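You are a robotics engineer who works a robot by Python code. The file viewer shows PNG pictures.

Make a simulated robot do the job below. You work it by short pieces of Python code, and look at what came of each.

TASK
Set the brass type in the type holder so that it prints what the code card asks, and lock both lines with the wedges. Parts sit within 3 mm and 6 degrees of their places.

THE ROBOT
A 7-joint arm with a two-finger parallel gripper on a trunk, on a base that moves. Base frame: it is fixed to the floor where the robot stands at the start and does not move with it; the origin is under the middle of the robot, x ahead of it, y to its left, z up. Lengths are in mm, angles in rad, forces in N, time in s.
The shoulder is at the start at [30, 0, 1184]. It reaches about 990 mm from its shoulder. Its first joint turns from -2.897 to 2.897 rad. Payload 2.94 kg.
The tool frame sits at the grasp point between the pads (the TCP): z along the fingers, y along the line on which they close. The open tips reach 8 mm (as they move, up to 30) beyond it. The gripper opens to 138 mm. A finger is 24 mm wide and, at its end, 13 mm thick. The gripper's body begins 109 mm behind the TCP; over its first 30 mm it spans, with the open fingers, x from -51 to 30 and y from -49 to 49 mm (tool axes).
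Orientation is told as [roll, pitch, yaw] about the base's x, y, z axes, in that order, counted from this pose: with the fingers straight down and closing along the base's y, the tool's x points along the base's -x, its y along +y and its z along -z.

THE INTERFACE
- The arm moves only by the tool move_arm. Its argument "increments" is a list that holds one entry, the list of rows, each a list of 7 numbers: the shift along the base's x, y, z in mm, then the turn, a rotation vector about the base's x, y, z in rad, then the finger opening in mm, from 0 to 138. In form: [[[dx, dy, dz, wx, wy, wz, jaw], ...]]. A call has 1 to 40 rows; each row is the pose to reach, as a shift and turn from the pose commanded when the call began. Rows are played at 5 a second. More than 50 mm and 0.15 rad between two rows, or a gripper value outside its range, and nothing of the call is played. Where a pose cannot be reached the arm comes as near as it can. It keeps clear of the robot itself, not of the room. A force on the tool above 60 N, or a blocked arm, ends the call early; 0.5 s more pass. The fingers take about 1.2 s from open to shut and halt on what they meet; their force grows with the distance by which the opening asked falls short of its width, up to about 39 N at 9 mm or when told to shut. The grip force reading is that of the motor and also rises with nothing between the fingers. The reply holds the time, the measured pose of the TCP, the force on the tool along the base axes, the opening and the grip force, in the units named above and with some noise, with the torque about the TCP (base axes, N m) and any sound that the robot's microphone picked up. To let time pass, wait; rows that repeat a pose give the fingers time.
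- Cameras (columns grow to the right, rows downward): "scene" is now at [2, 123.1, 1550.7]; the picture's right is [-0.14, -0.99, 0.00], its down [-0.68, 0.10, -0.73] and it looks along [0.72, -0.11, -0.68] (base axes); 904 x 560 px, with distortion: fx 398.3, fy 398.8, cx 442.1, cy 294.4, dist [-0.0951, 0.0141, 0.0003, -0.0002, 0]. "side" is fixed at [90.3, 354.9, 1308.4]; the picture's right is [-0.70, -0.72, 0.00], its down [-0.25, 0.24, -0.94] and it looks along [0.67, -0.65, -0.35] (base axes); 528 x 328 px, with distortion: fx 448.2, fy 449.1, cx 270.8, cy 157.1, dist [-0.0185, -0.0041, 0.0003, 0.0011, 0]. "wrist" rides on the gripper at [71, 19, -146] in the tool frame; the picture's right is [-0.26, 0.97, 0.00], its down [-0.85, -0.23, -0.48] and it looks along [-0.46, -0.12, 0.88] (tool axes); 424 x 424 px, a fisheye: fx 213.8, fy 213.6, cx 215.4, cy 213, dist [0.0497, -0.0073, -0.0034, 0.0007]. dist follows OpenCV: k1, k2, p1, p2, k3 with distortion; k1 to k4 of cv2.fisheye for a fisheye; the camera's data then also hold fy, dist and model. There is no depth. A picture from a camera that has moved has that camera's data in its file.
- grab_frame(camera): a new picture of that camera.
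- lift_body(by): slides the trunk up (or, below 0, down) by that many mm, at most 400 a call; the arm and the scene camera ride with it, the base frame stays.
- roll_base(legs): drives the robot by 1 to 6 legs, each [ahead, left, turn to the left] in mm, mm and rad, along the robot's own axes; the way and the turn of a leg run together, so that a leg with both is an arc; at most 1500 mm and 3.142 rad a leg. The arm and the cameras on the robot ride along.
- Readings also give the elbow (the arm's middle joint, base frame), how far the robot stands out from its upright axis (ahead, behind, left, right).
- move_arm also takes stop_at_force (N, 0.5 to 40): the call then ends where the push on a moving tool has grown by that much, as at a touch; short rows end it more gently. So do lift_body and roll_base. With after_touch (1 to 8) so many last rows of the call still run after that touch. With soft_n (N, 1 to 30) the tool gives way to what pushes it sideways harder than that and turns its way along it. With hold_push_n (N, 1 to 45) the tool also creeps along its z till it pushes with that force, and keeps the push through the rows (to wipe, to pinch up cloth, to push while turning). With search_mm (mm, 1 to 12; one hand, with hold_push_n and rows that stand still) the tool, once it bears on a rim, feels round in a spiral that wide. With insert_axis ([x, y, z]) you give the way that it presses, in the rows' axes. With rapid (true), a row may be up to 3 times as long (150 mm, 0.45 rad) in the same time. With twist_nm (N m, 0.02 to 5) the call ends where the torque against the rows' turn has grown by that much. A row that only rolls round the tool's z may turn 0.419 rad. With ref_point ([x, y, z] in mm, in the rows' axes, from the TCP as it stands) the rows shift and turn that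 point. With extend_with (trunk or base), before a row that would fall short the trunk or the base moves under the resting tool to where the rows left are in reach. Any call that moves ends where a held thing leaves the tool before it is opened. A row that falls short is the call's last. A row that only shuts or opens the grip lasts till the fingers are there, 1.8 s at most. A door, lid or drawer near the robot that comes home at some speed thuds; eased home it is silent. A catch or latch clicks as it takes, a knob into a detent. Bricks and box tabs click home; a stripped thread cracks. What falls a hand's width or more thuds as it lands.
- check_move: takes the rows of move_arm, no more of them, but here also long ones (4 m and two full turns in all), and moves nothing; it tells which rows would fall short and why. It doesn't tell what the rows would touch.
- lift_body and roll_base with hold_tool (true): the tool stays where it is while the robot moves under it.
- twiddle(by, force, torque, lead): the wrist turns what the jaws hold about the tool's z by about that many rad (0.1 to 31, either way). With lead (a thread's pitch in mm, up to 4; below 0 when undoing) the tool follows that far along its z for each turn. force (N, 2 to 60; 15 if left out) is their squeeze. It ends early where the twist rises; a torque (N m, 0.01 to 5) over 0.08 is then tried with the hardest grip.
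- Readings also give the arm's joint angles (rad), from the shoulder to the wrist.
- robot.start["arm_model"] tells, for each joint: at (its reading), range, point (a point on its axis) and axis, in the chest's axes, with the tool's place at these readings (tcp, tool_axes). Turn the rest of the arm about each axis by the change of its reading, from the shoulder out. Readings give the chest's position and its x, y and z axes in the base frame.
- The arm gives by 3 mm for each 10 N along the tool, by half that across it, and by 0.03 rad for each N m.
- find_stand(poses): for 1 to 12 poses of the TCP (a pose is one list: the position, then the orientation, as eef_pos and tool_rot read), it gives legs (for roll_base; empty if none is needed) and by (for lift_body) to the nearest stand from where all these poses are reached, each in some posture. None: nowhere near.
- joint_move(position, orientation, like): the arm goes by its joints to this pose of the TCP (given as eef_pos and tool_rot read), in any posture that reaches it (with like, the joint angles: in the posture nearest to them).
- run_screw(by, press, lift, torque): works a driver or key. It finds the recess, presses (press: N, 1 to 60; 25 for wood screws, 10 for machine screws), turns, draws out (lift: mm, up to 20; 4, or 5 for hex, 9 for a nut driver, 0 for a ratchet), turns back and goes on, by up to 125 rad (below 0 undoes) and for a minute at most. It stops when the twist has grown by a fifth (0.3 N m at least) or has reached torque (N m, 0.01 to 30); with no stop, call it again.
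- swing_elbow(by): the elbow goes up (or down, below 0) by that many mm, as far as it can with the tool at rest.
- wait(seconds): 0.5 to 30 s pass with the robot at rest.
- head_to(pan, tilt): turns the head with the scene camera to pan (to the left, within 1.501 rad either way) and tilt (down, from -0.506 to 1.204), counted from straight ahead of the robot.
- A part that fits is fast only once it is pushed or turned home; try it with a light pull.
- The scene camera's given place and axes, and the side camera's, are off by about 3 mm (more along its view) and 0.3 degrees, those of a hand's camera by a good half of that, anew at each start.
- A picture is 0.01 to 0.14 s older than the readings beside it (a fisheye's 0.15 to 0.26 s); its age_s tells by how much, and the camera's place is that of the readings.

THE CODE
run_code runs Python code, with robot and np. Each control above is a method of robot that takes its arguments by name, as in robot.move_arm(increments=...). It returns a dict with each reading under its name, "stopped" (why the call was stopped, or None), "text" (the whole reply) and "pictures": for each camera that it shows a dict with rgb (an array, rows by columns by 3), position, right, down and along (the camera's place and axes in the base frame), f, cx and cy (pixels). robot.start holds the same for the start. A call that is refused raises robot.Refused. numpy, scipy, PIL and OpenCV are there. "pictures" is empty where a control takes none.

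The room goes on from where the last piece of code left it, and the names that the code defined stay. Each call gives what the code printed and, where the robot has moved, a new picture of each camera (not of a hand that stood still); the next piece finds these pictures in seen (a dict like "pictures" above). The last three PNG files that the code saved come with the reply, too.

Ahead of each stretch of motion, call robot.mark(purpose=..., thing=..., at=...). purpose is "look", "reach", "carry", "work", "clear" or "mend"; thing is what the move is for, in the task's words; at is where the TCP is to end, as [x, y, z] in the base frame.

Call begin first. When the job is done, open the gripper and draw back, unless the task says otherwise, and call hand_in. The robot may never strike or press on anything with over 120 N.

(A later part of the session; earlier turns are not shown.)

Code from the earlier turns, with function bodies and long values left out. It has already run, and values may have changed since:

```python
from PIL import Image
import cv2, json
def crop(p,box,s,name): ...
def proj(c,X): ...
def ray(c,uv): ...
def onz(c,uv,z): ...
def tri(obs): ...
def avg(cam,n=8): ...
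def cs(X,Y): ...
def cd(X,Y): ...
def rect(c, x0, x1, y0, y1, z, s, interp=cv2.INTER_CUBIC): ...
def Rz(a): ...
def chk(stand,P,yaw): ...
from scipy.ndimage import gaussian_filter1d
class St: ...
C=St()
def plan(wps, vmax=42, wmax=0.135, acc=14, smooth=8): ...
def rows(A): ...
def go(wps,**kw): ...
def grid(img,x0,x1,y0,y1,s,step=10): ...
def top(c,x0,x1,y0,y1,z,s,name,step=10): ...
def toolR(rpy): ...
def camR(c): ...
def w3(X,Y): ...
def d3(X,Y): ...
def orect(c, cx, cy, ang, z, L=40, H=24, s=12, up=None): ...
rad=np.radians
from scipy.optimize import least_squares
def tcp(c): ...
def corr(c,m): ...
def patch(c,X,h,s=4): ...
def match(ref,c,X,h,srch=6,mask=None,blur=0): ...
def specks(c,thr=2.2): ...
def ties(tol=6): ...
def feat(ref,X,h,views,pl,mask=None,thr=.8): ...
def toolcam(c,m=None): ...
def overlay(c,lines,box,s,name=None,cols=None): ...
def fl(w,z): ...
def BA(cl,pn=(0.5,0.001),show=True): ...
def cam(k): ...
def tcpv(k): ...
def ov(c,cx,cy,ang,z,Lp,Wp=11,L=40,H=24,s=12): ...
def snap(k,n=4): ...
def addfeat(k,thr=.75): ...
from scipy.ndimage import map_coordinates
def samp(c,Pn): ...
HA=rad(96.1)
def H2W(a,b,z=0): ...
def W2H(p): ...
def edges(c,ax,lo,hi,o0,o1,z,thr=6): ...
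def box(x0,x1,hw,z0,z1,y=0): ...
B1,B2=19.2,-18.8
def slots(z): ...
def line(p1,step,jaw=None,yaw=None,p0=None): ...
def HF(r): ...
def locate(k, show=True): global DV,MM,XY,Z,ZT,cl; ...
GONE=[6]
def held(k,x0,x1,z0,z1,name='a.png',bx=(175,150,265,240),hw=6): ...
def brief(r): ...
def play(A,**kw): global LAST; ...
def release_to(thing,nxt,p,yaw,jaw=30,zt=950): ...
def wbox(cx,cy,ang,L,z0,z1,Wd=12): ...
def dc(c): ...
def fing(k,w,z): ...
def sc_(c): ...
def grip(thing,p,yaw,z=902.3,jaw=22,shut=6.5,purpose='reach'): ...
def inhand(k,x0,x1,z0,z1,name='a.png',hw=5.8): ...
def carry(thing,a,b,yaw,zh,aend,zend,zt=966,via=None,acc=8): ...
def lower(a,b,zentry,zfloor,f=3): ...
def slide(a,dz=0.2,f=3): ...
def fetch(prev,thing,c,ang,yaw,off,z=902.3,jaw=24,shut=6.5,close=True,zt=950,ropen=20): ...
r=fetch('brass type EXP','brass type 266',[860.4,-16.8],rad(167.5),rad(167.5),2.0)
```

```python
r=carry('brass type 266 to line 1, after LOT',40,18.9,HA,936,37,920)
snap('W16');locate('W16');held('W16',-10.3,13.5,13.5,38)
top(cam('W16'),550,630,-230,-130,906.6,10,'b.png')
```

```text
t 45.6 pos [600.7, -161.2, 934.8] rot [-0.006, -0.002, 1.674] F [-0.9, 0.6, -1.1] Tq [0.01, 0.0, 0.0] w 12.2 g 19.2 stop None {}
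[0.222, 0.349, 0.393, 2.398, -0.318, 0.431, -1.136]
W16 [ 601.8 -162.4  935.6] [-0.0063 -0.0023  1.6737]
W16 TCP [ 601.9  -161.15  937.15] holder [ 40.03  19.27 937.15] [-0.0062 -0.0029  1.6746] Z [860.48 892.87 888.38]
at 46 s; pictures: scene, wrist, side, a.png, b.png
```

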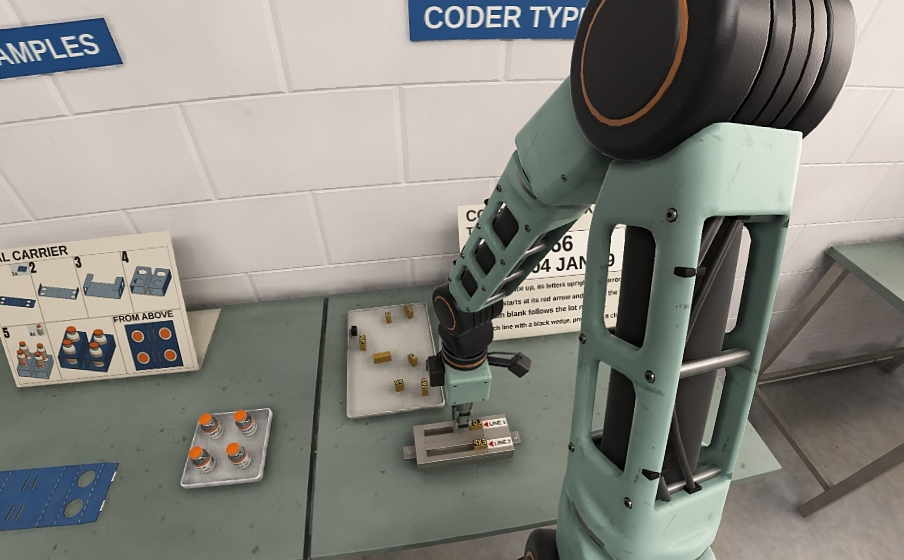

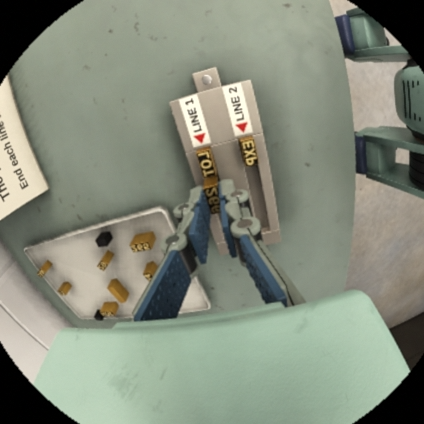

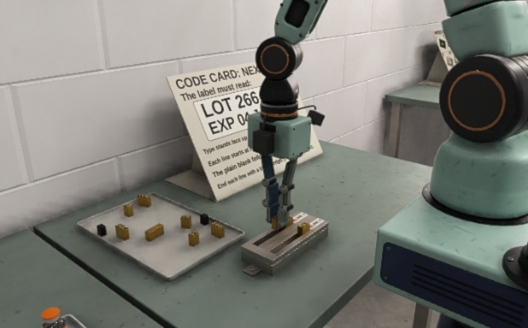

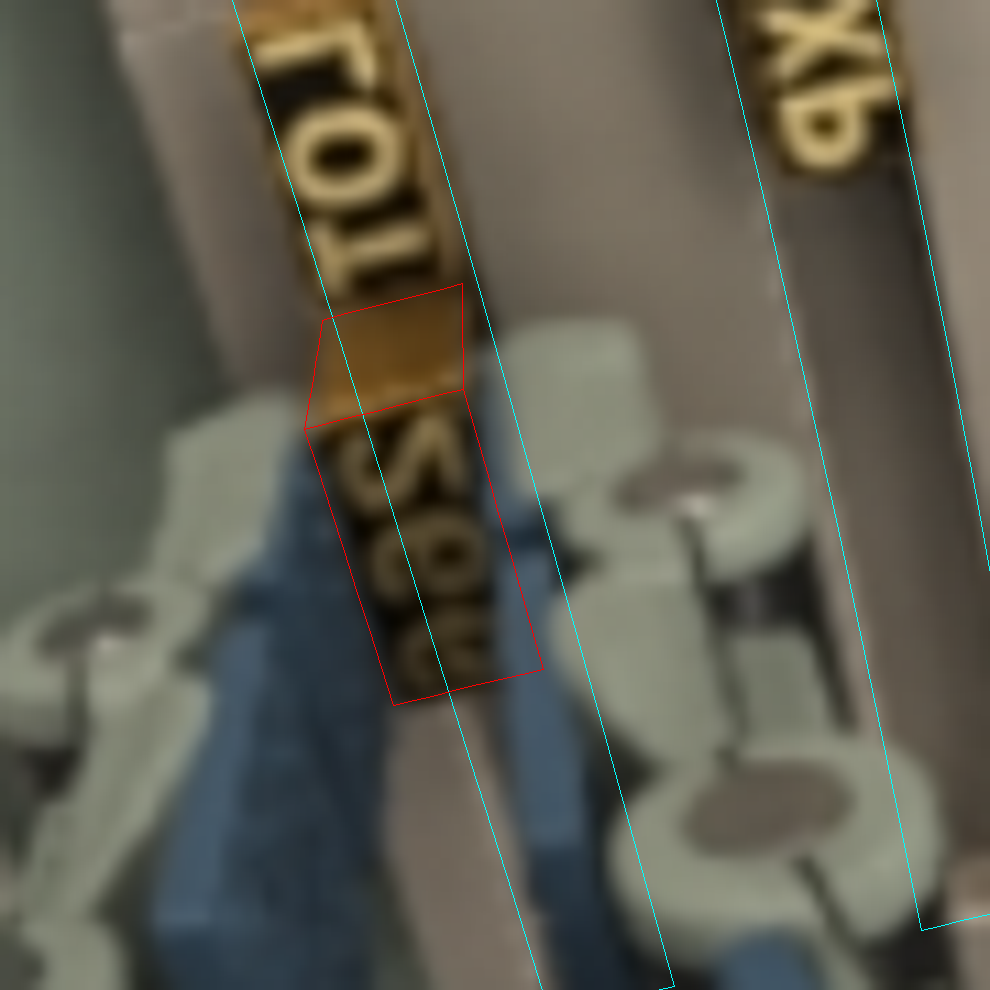

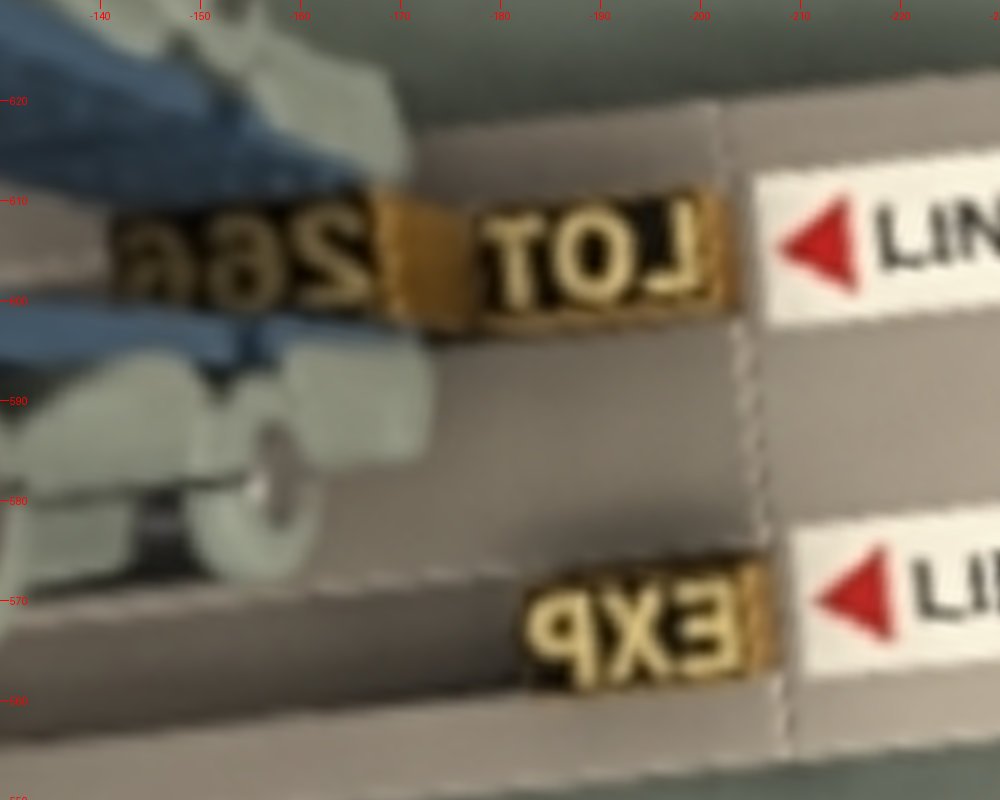

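```python
r=lower(39.5,18.8,933.5,920)
if r['eef_pos'][2]<922.5: r=slide(35.6)
snap('W17');locate('W17');held('W17',-10.3,13.5,13.5,38)
ZF=864.0
def multi(ks,lines,X,h=22,s=8,name='b.png',ncol=4):
    ims=[]
    for k in ks:
        c=cam(k) if isinstance(k,str) else k;uv=proj(c,X)[0].round().astype(int)
        ims.append(np.array(overlay(c,lines,(uv[0]-h,uv[1]-h,uv[0]+h,uv[1]+h),s)))
    while len(ims)%ncol: ims.append(ims[0]*0)
    Image.fromarray(np.vstack([np.hstack(ims[i:i+ncol]) for i in range(0,len(ims),ncol)])).save(name)
multi(['W8','W9','W11','W12','W13','W16','S1','D'],wbox(781,-9.5,rad(101.5),35,ZF,882),[781,-9.5,875],h=25,s=7)
```

```text
t 48.5 pos [601.3, -160.6, 920.4] rot [-0.007, 0.0, 1.675] F [1.2, 0.3, -0.8] Tq [0.01, 0.01, 0.01] w 12.2 g 19.5 stop stopped in row 12: the force on the tool changed by as much as was asked; the commanded pose now lies on the row's line, as far along as the tool got {}
  holder a,b,z [ 40.6  18.7 920.4] F a,b,z [ 0.2  1.2 -0.8]
t 50.2 pos [602.1, -164.5, 921.3] rot [-0.007, -0.001, 1.675] F [0.8, 2.0, -0.8] Tq [0.0, -0.02, 0.03] w 12.2 g 19.6 stop stopped in row 5: the force on the tool changed by as much as was asked; the commanded pose now lies on the row's line, as far along as the tool got {}
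  holder a,b,z [ 36.7  19.1 921.3] F a,b,z [ 1.9  1.  -0.8]
W17 [ 601.  -163.1  920.8] [-0.0069 -0.0025  1.6753]
W17 TCP [ 601.5  -163.18  920.4 ] holder [ 38.05  18.64 920.4 ] [-0.0066 -0.0024  1.675 ] Z [860.57 892.96 888.46]
at 50 s; pictures: scene, wrist, side, a.png, b.png
```

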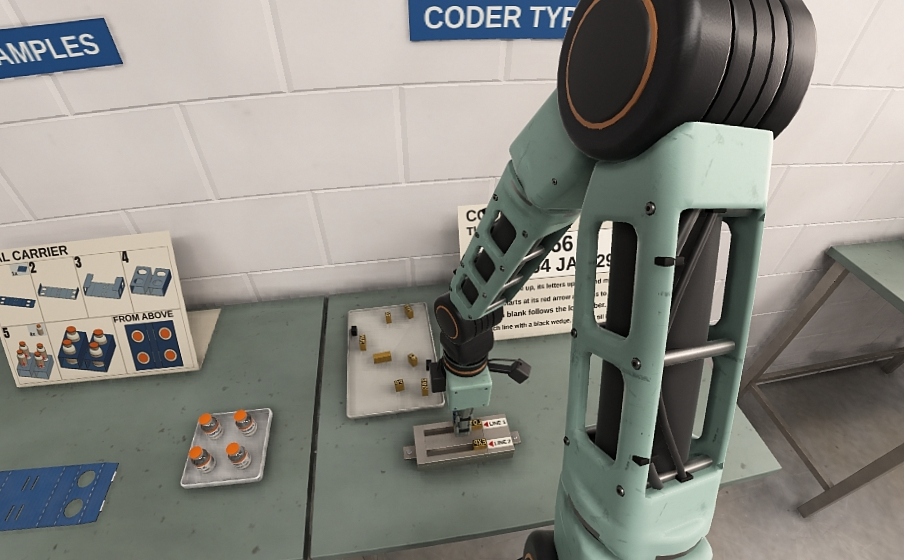

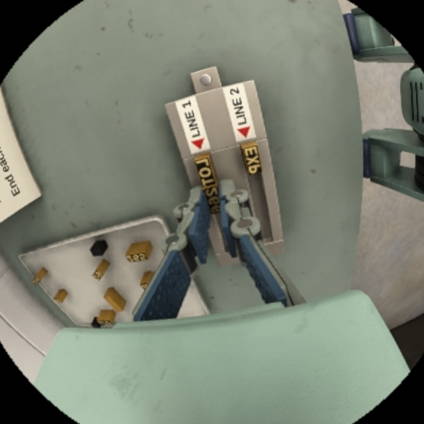

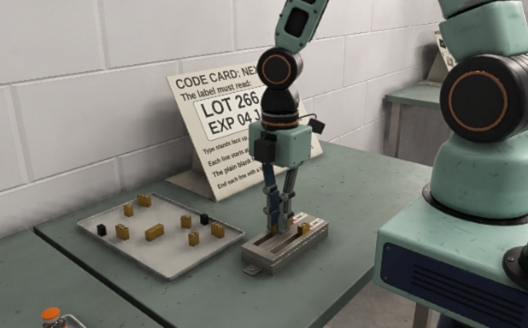

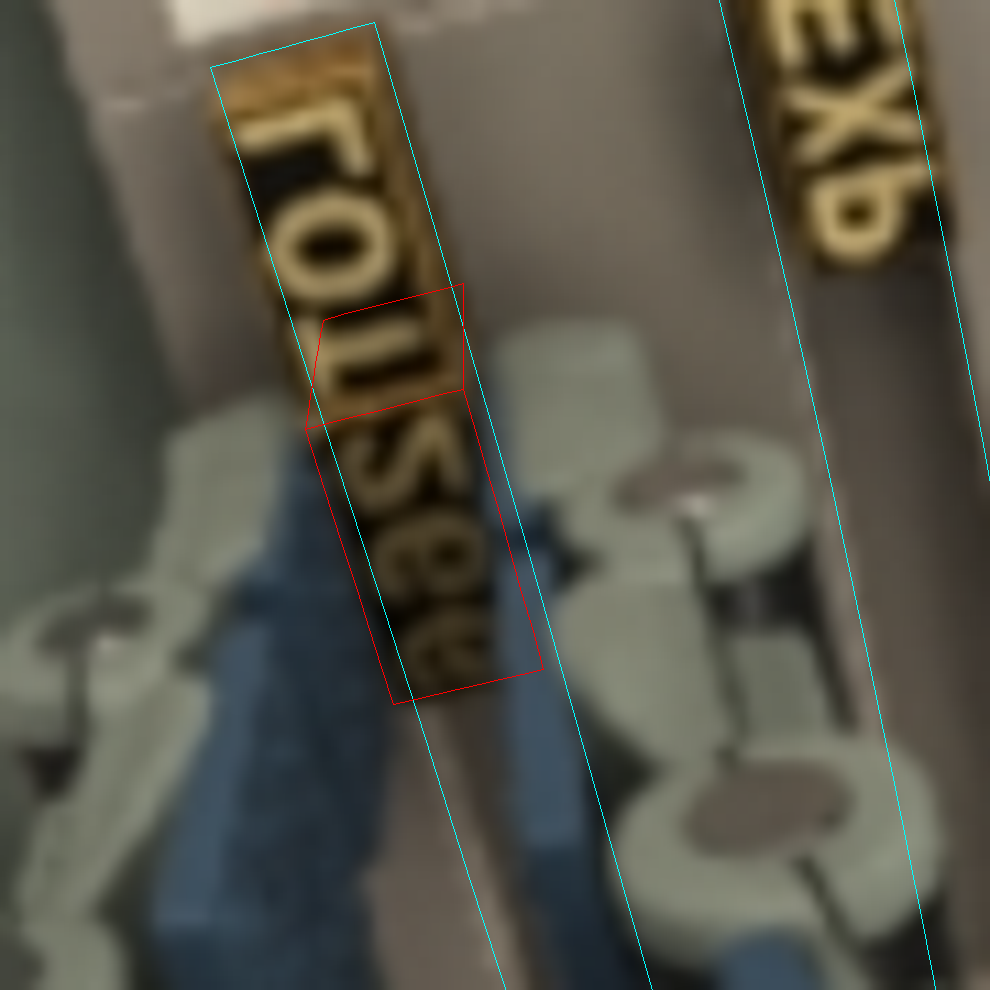

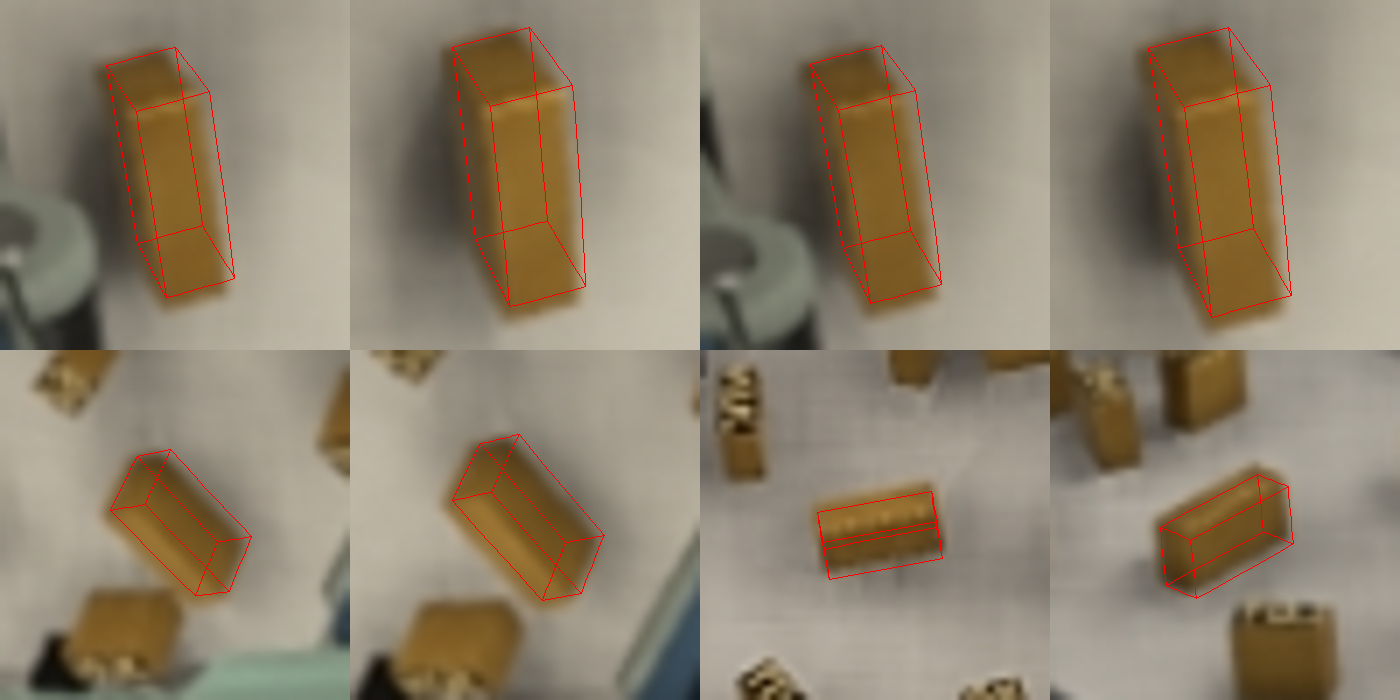

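```python
from scipy.spatial import ConvexHull
from scipy.optimize import minimize
def corners(p):
    cx,cy,ang,L,Wd,z0,z1=p[:7];b=wbox(cx,cy,ang,L,z0,z1,Wd)
    b2=wbox(cx,cy,ang,L-(p[7] if len(p)>7 else 0),z0,z1,Wd-(p[8] if len(p)>8 else 0))
    return np.array(b[0][:4]+b2[1][:4])
def blines(p):
    c=corners(p);return [c[[0,1,2,3,0]],c[[4,5,6,7,4]]]+[c[[i,i+4]] for i in range(4)]
def fitbox(p0,ks,fix=()):
    p=np.array(p0,float);cams=[cam(k) for k in ks];Bs=[c['rgb'].astype(float)@[0.1,0.4,0.5] for c in cams]
    for it in range(5):
        obs=[]
        for c,B in zip(cams,Bs):
            uv=proj(c,corners(p));h=ConvexHull(uv).vertices;cen=uv.mean(0)
            for i,j in zip(h,np.roll(h,-1)):
                e=uv[j]-uv[i];l=np.linalg.norm(e)
                if l<4: continue
                n=np.array([e[1],-e[0]])/l;n*=np.sign(n@(uv[i]-cen))
                for t in np.arange(1.8,l-1.7,1.5)/l:
                    s=np.arange(-2.6,2.61,.1);q=uv[i]+t*e+s[:,None]*n
                    pr=map_coordinates(B,[q[:,1],q[:,0]],order=1);g=np.gradient(gaussian_filter1d(pr,5,mode='nearest'),.1);m=g.argmax()
                    if g[m]>8 and 2<m<len(s)-3: obs.append((c,i,j,t,n,q[m]))
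        def f(x):
            Cn=corners(x);U={id(c):proj(c,Cn) for c in cams}
            return np.r_[[(U[id(c)][i]*(1-t)+U[id(c)][j]*t-q)@n for c,i,j,t,n,q in obs],[(x[i]-p0[i])*(30 if i in fix else .02) for i in range(len(x))]]
        s=least_squares(f,p,loss='soft_l1',f_scale=.3);p=s.x
    o=p.copy();o[2]=np.degrees(o[2]);print(o.round(2),len(obs),np.median(abs(s.fun)).round(2));return p
pb=fitbox([782,-9,rad(102),36,12,864,882],['W8','W9','W11','W12','W13','W16','W5','W17','S1','D'])
pB=fitbox([757,-109,rad(0),14,11,864,884,0,0],['W2','W3','W4','W5','W7','W8','W9','W10','W11','W12','W13','W16','W17','S1'])
pA=fitbox([862,57,rad(0),14,11,864,884,0,0],['W3','W8','W11','W12','W15','S1','D'])
p29=fitbox([772.8,-74.2,rad(218.5),18,12,864,888],['W2','W3','W4','W5','W7','W8','W9','W10','W11','W12','W13','W16','W17','S1'])
p04=fitbox([709.5,-48.3,rad(-72),17,12,864,888],['W3','W4','W8','W9','W10','W11','W12','S1','D'])
pJ=fitbox([917.2,-62.9,rad(209.3),26,12,864,888],['W8','W9','W10','W11','W12','W15','W17','D'])
multi(['W2','W3','W4','W7','W8','W9','W10','W12'],blines(pB),[757,-109,874],h=16,s=11,name='a.png')
multi(['W2','W3','W4','W7','W8','W9','W10','W12'],[],[757,-109,874],h=16,s=11,name='b.png')
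im=np.array(Image.open('b.png')).astype(float);Image.fromarray(np.clip(im*4,0,255).astype(np.uint8)).save('b.png')
multi(['W3','W8','W12','W15'],blines(pA),[862,57,874],h=16,s=11,name='c.png')
```

```text
[782.84  -9.14 102.67  36.84  11.77 864.75 884.07] 358 0.1
[ 758.42 -108.58    0.66   14.68   11.26  864.81  884.01    0.17    0.88] 389 0.19
[861.89  60.42   1.    15.05  11.   864.98 883.76   0.45   0.6 ] 158 0.1
[772.35 -74.44 218.87  17.94  11.69 864.56 888.07] 461 0.19
[709.08 -48.33 -74.23  16.59  11.63 864.54 887.56] 293 0.11
[916.86 -62.7  208.93  26.63  11.04 865.01 888.11] 329 0.3
at 50 s; pictures: a.png, b.png, c.png
```

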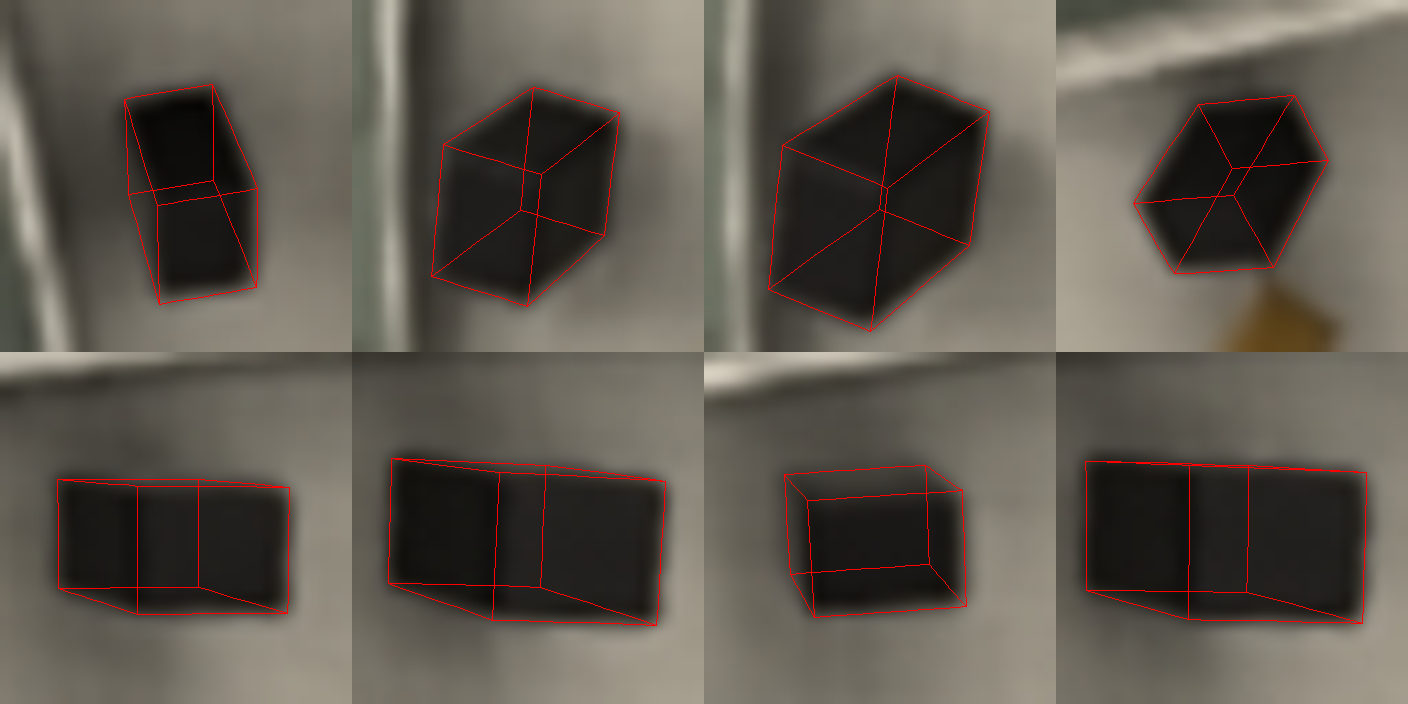

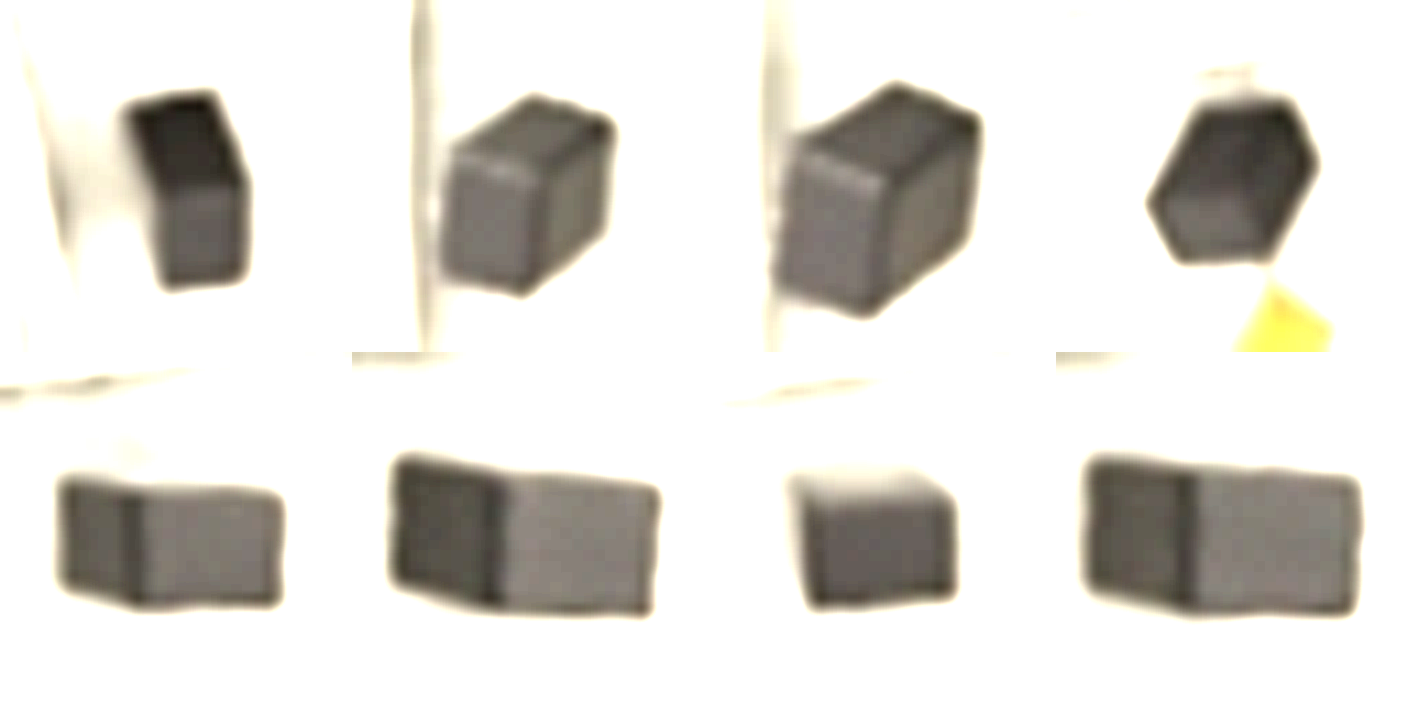

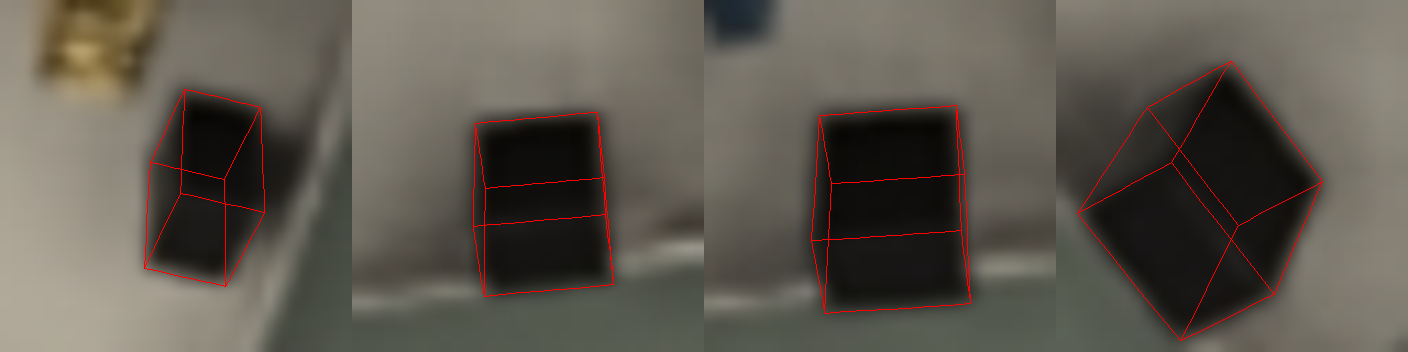

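```python
r=fetch('brass type 266','plain brass blank',pb[:2],pb[2],pb[2],0,z=900)
snap('W18');locate('W18');inhand('W18',-18.4,18.4,16,35.5);print(r['joint angles'])
```

```text
t 50.8 pos [602.5, -164.6, 921.7] rot [-0.007, -0.001, 1.675] F [1.5, 0.8, 1.3] Tq [0.0, 0.03, 0.02] w 20.0 g 0.0 stop None {'mean force': [0.42, 0.54, 0.69]}
t 55.3 pos [782.0, -7.5, 900.8] rot [-0.002, 0.006, 1.794] F [1.0, 1.3, 0.7] Tq [-0.04, -0.01, -0.01] w 12.1 g 17.7 stop None {'mean force': [-0.08, 0.02, 0.0]}
W18 [783.8  -7.8 900.9] [-0.0003  0.0017  1.7927]
W18 TCP [783.18  -7.74 900.42] holder [173.3  215.82 900.42] [-0.0011  0.0023  1.7933] Z [860.56 892.95 888.45]
[-0.075, 0.846, 0.379, 1.592, -0.41, 0.784, -1.063]
at 55 s; pictures: scene, wrist, side, a.png
```

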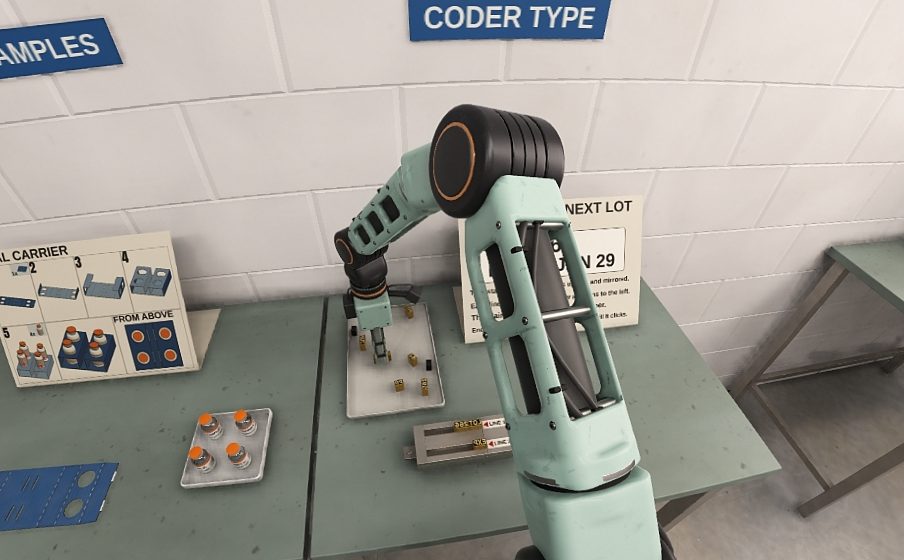

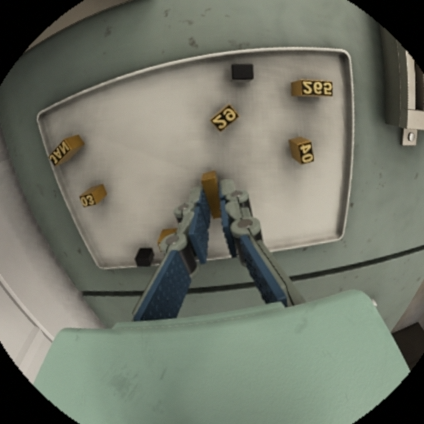

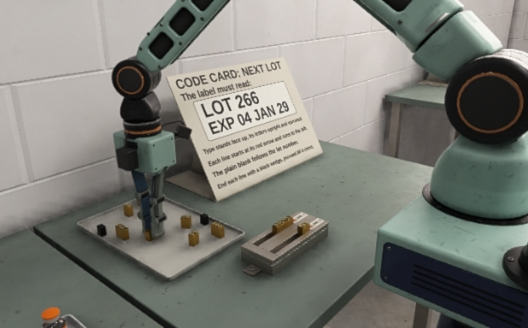

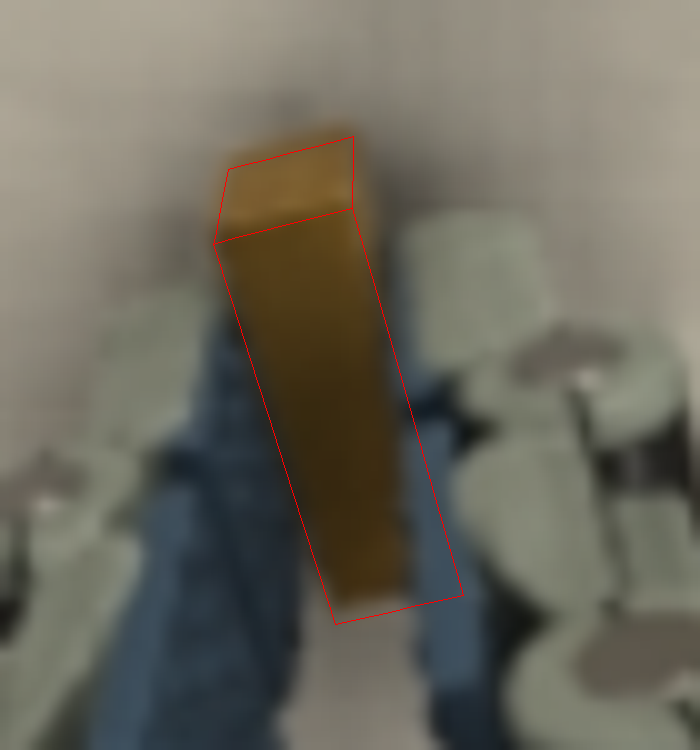

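```python
r=carry('plain brass blank to line 1, after 266',70.8,18.9,HA,934,67.8,919.5)
snap('W19');locate('W19');held('W19',-17.1,19.5,16.4,36)
def htop(k,z,name='b.png',a0=-10,a1=115,s=10):
    c=cam(k) if isinstance(k,str) else k
    Aa,Bb=np.meshgrid(np.arange(a1,a0,-1/s),np.arange(38,-38,-1/s));uv=proj(c,H2W(Aa,Bb,z).reshape(-1,3)).astype(np.float32)
    img=cv2.remap(c['rgb'],uv[:,0].reshape(Aa.shape),uv[:,1].reshape(Aa.shape),cv2.INTER_CUBIC)
    im=grid(img,-38,38,a0,a1,s,5);im.save(name);return im
htop('W19',906.3)
```

```text
t 58.3 pos [598.7, -130.2, 934.6] rot [-0.006, 0.007, 1.68] F [-0.1, 0.5, -1.7] Tq [0.01, 0.07, 0.01] w 12.1 g 23.3 stop None {}
[0.117, 0.367, 0.393, 2.379, -0.346, 0.442, -1.014]
W19 [ 597.5 -129.7  932.9] [-0.0035  0.004   1.6788]
W19 TCP [ 597.52 -129.82  934.5 ] holder [ 71.65  18.23 934.5 ] [-0.0042  0.0043  1.6787] Z [860.47 892.87 888.37]
at 58 s; pictures: scene, wrist, side, a.png, b.png
```

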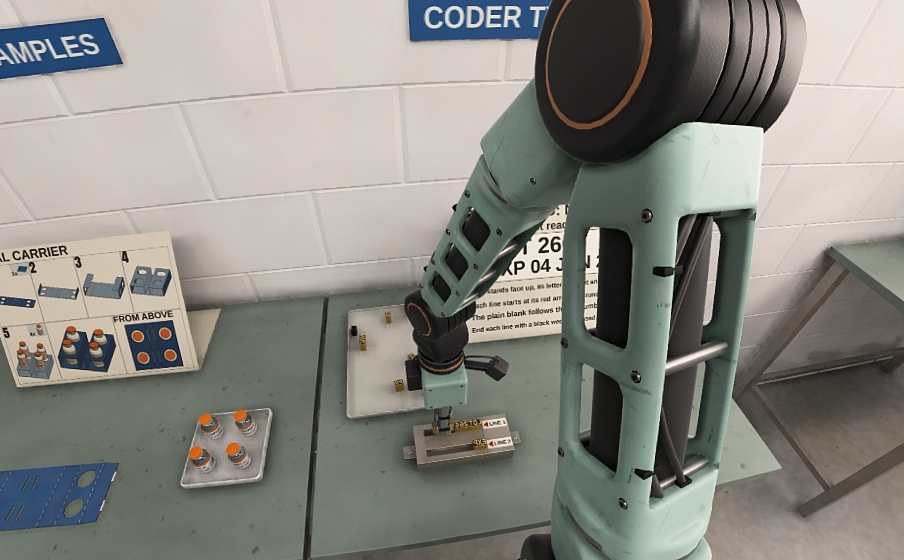

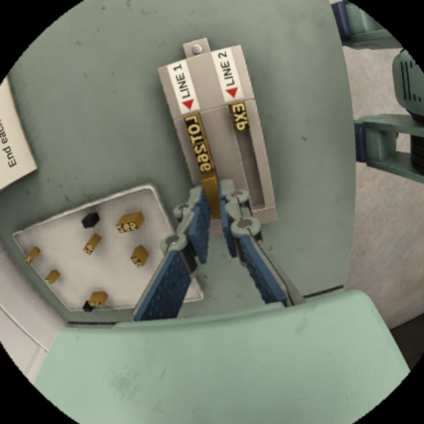

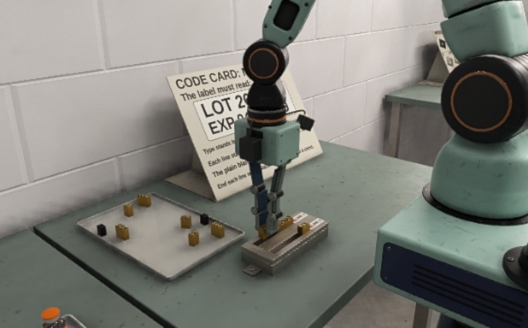

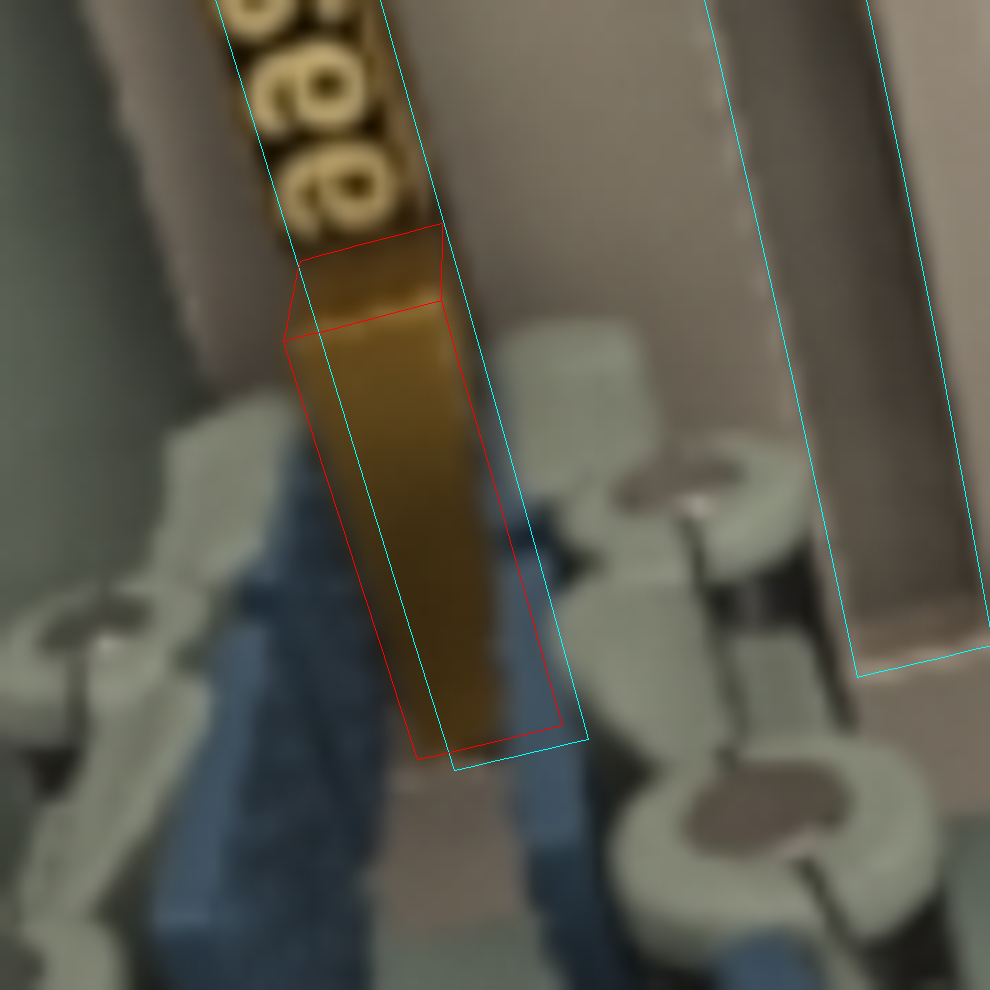

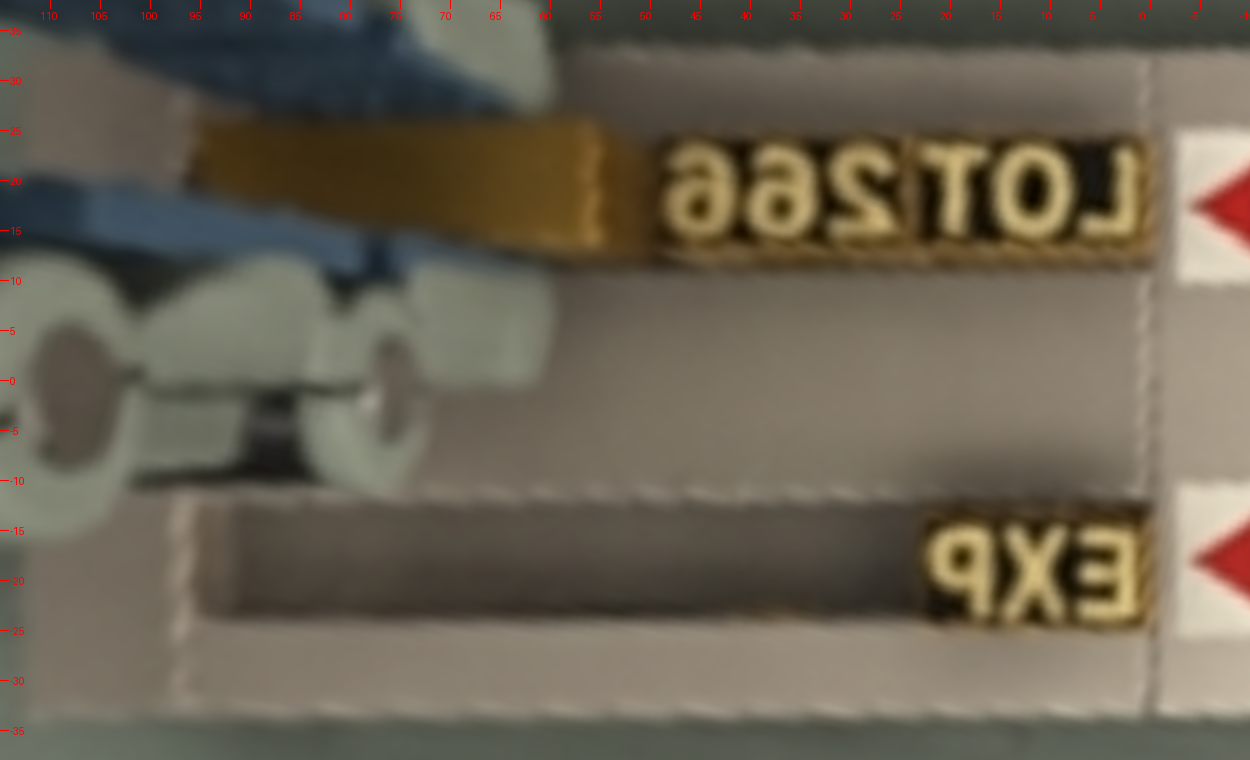

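```python
r=lower(70.6,19.7,931.5,922.2)
if r['eef_pos'][2]<922.5: r=slide(66,dz=0)
snap('W20');locate('W20');held('W20',-17.1,19.5,16.4,36);htop('W20',902.5)
p04=fitbox(p04,['W3','W4','W8','W9','W10','W11','W12','W18','W19'])
p29=fitbox(p29,['W3','W4','W8','W9','W10','W11','W12','W18','W19'])
ims=[ov(cam('W18'),*p[:3],888,p[3],12,s=16) for p in (p04,p29)]
Image.fromarray(np.hstack(ims)).save('c.png')
```

```text
t 60.8 pos [599.0, -130.0, 920.5] rot [-0.003, 0.006, 1.676] F [-0.2, 0.8, 0.3] Tq [0.03, 0.02, -0.04] w 12.1 g 23.1 stop stopped in row 9: the force on the tool changed by as much as was asked; the commanded pose now lies on the row's line, as far along as the tool got {}
  holder a,b,z [ 71.3  19.7 920.5] F a,b,z [ 0.8 -0.1  0.3]
t 62.6 pos [598.4, -132.4, 921.1] rot [-0.007, 0.003, 1.678] F [-0.7, 1.8, -0.1] Tq [0.03, 0.02, -0.02] w 12.1 g 22.8 stop stopped in row 6: the force on the tool changed by as much as was asked; the commanded pose now lies on the row's line, as far along as the tool got {}
  holder a,b,z [ 69.   18.8 921.1] F a,b,z [ 1.9 -0.5 -0.1]
W20 [ 597.8 -131.7  920.5] [-0.0054  0.0039  1.6785]
W20 TCP [ 598.69 -131.86  920.  ] holder [ 69.5   19.19 920.  ] [-0.0054  0.0035  1.6778] Z [860.46 892.86 888.36]
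[709.1  -48.29 -74.04  16.65  11.64 864.35 887.52] 338 0.11
[772.47 -74.44 218.99  17.98  11.25 864.03 888.48] 357 0.2
at 63 s; pictures: scene, wrist, side, a.png, b.png, c.png
```

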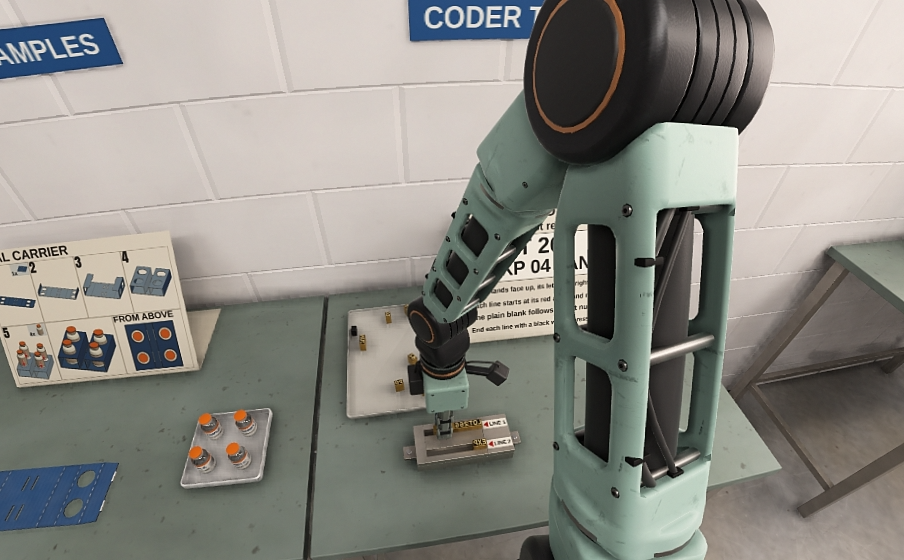

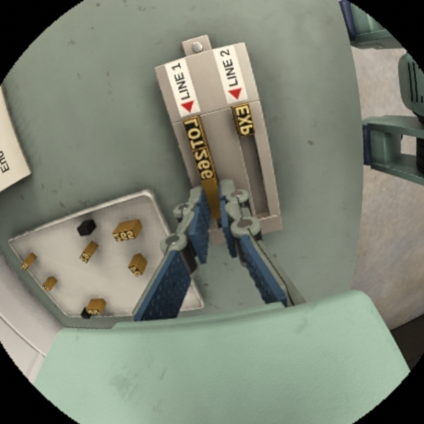

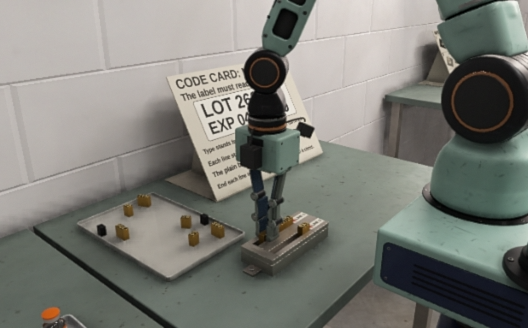

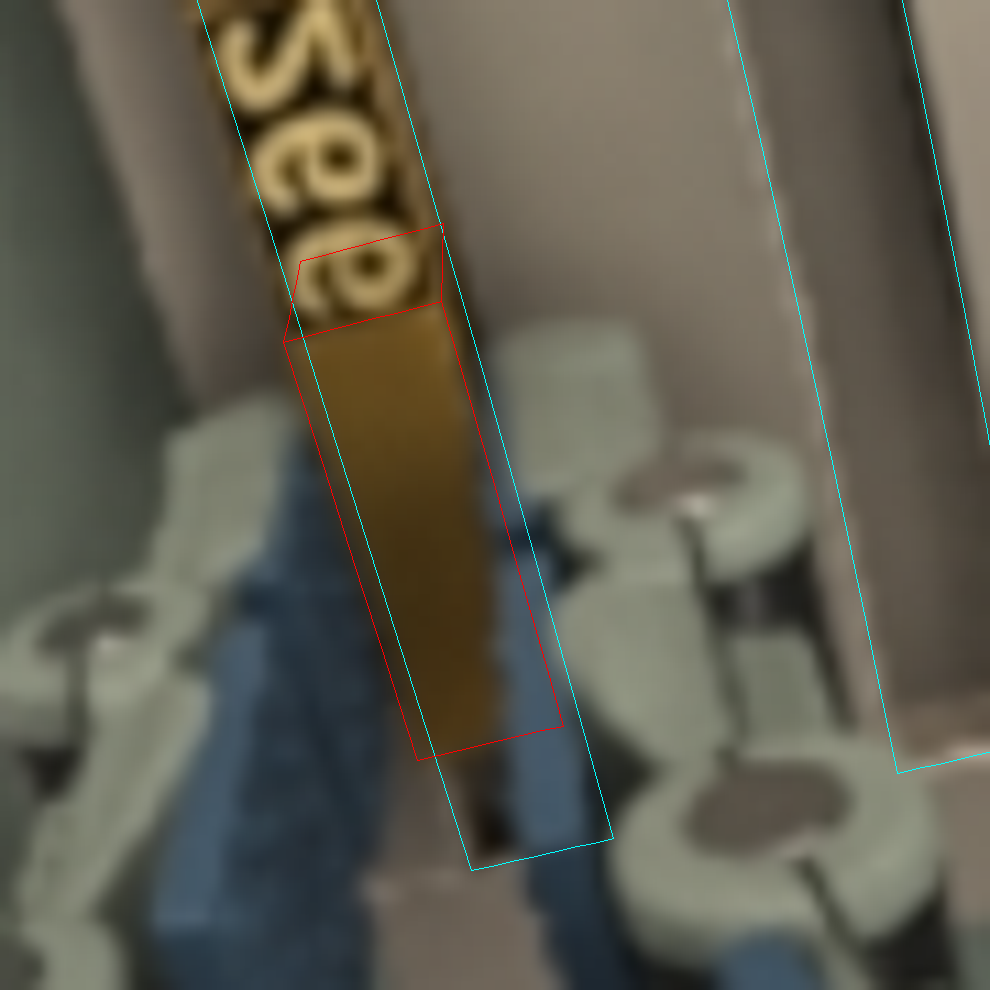

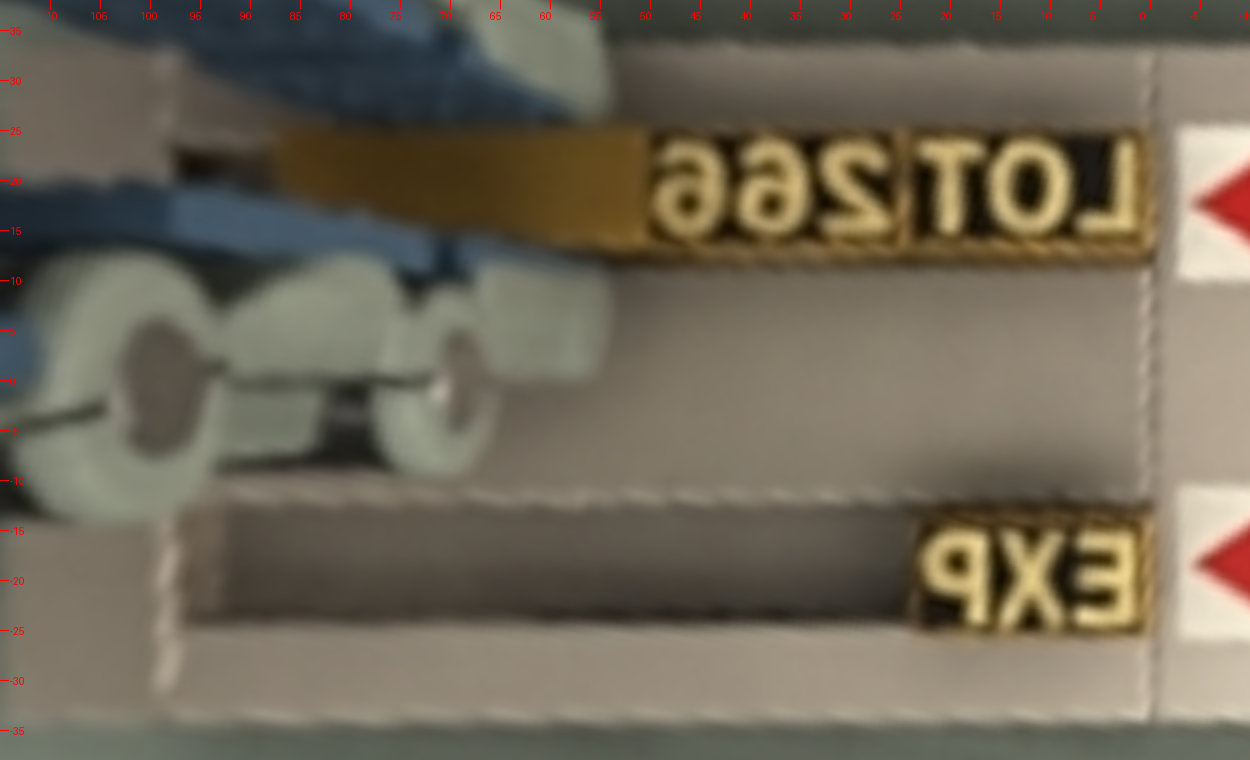

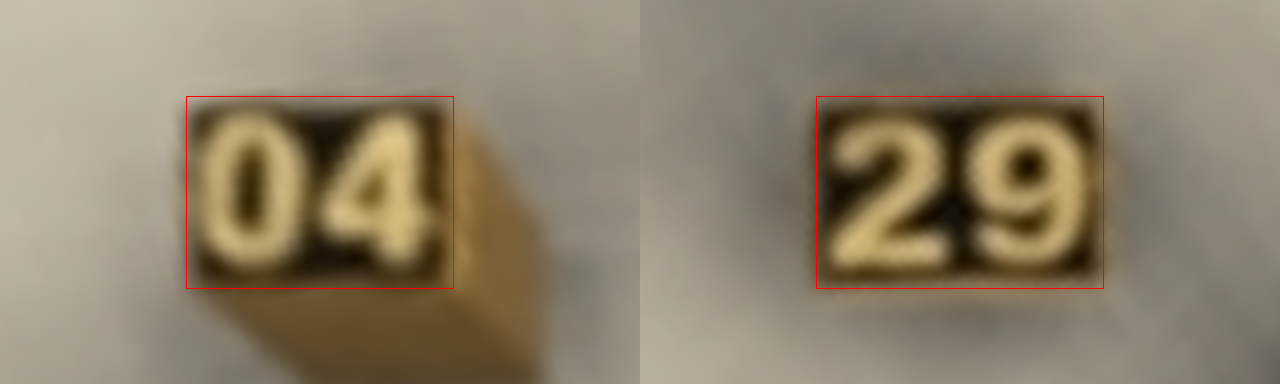

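```python
r=fetch('plain brass blank','brass type 04',p04[:2],p04[2],p04[2]+np.pi,5.2,z=902.5)
GONE.append(7)
snap('W21');locate('W21');inhand('W21',-13.2,3.5,14.5,38.3);print(r['joint angles'])
htop('W21',902.3)
```

```text
t 63.2 pos [598.9, -131.9, 920.7] rot [-0.005, 0.002, 1.678] F [0.7, -0.1, 1.0] Tq [0.03, 0.02, 0.0] w 19.9 g 0.0 stop None {'mean force': [0.26, 0.68, 1.35]}
t 66.5 pos [709.7, -55.3, 903.0] rot [0.0, 0.003, 1.853] F [-0.3, -0.8, 0.7] Tq [-0.02, 0.02, -0.02] w 11.7 g 18.1 stop None {'mean force': [-0.06, -0.29, 0.07]}
W21 [709.6 -54.4 902.7] [-0.0024  0.0039  1.8512]
W21 TCP [710.45 -53.77 902.12] holder [135.26 138.61 902.12] [-0.0033  0.0034  1.8501] Z [860.5  892.89 888.42]
[-0.002, 0.681, 0.387, 1.93, -0.436, 0.611, -1.079]
at 67 s; pictures: scene, wrist, side, a.png, b.png
```

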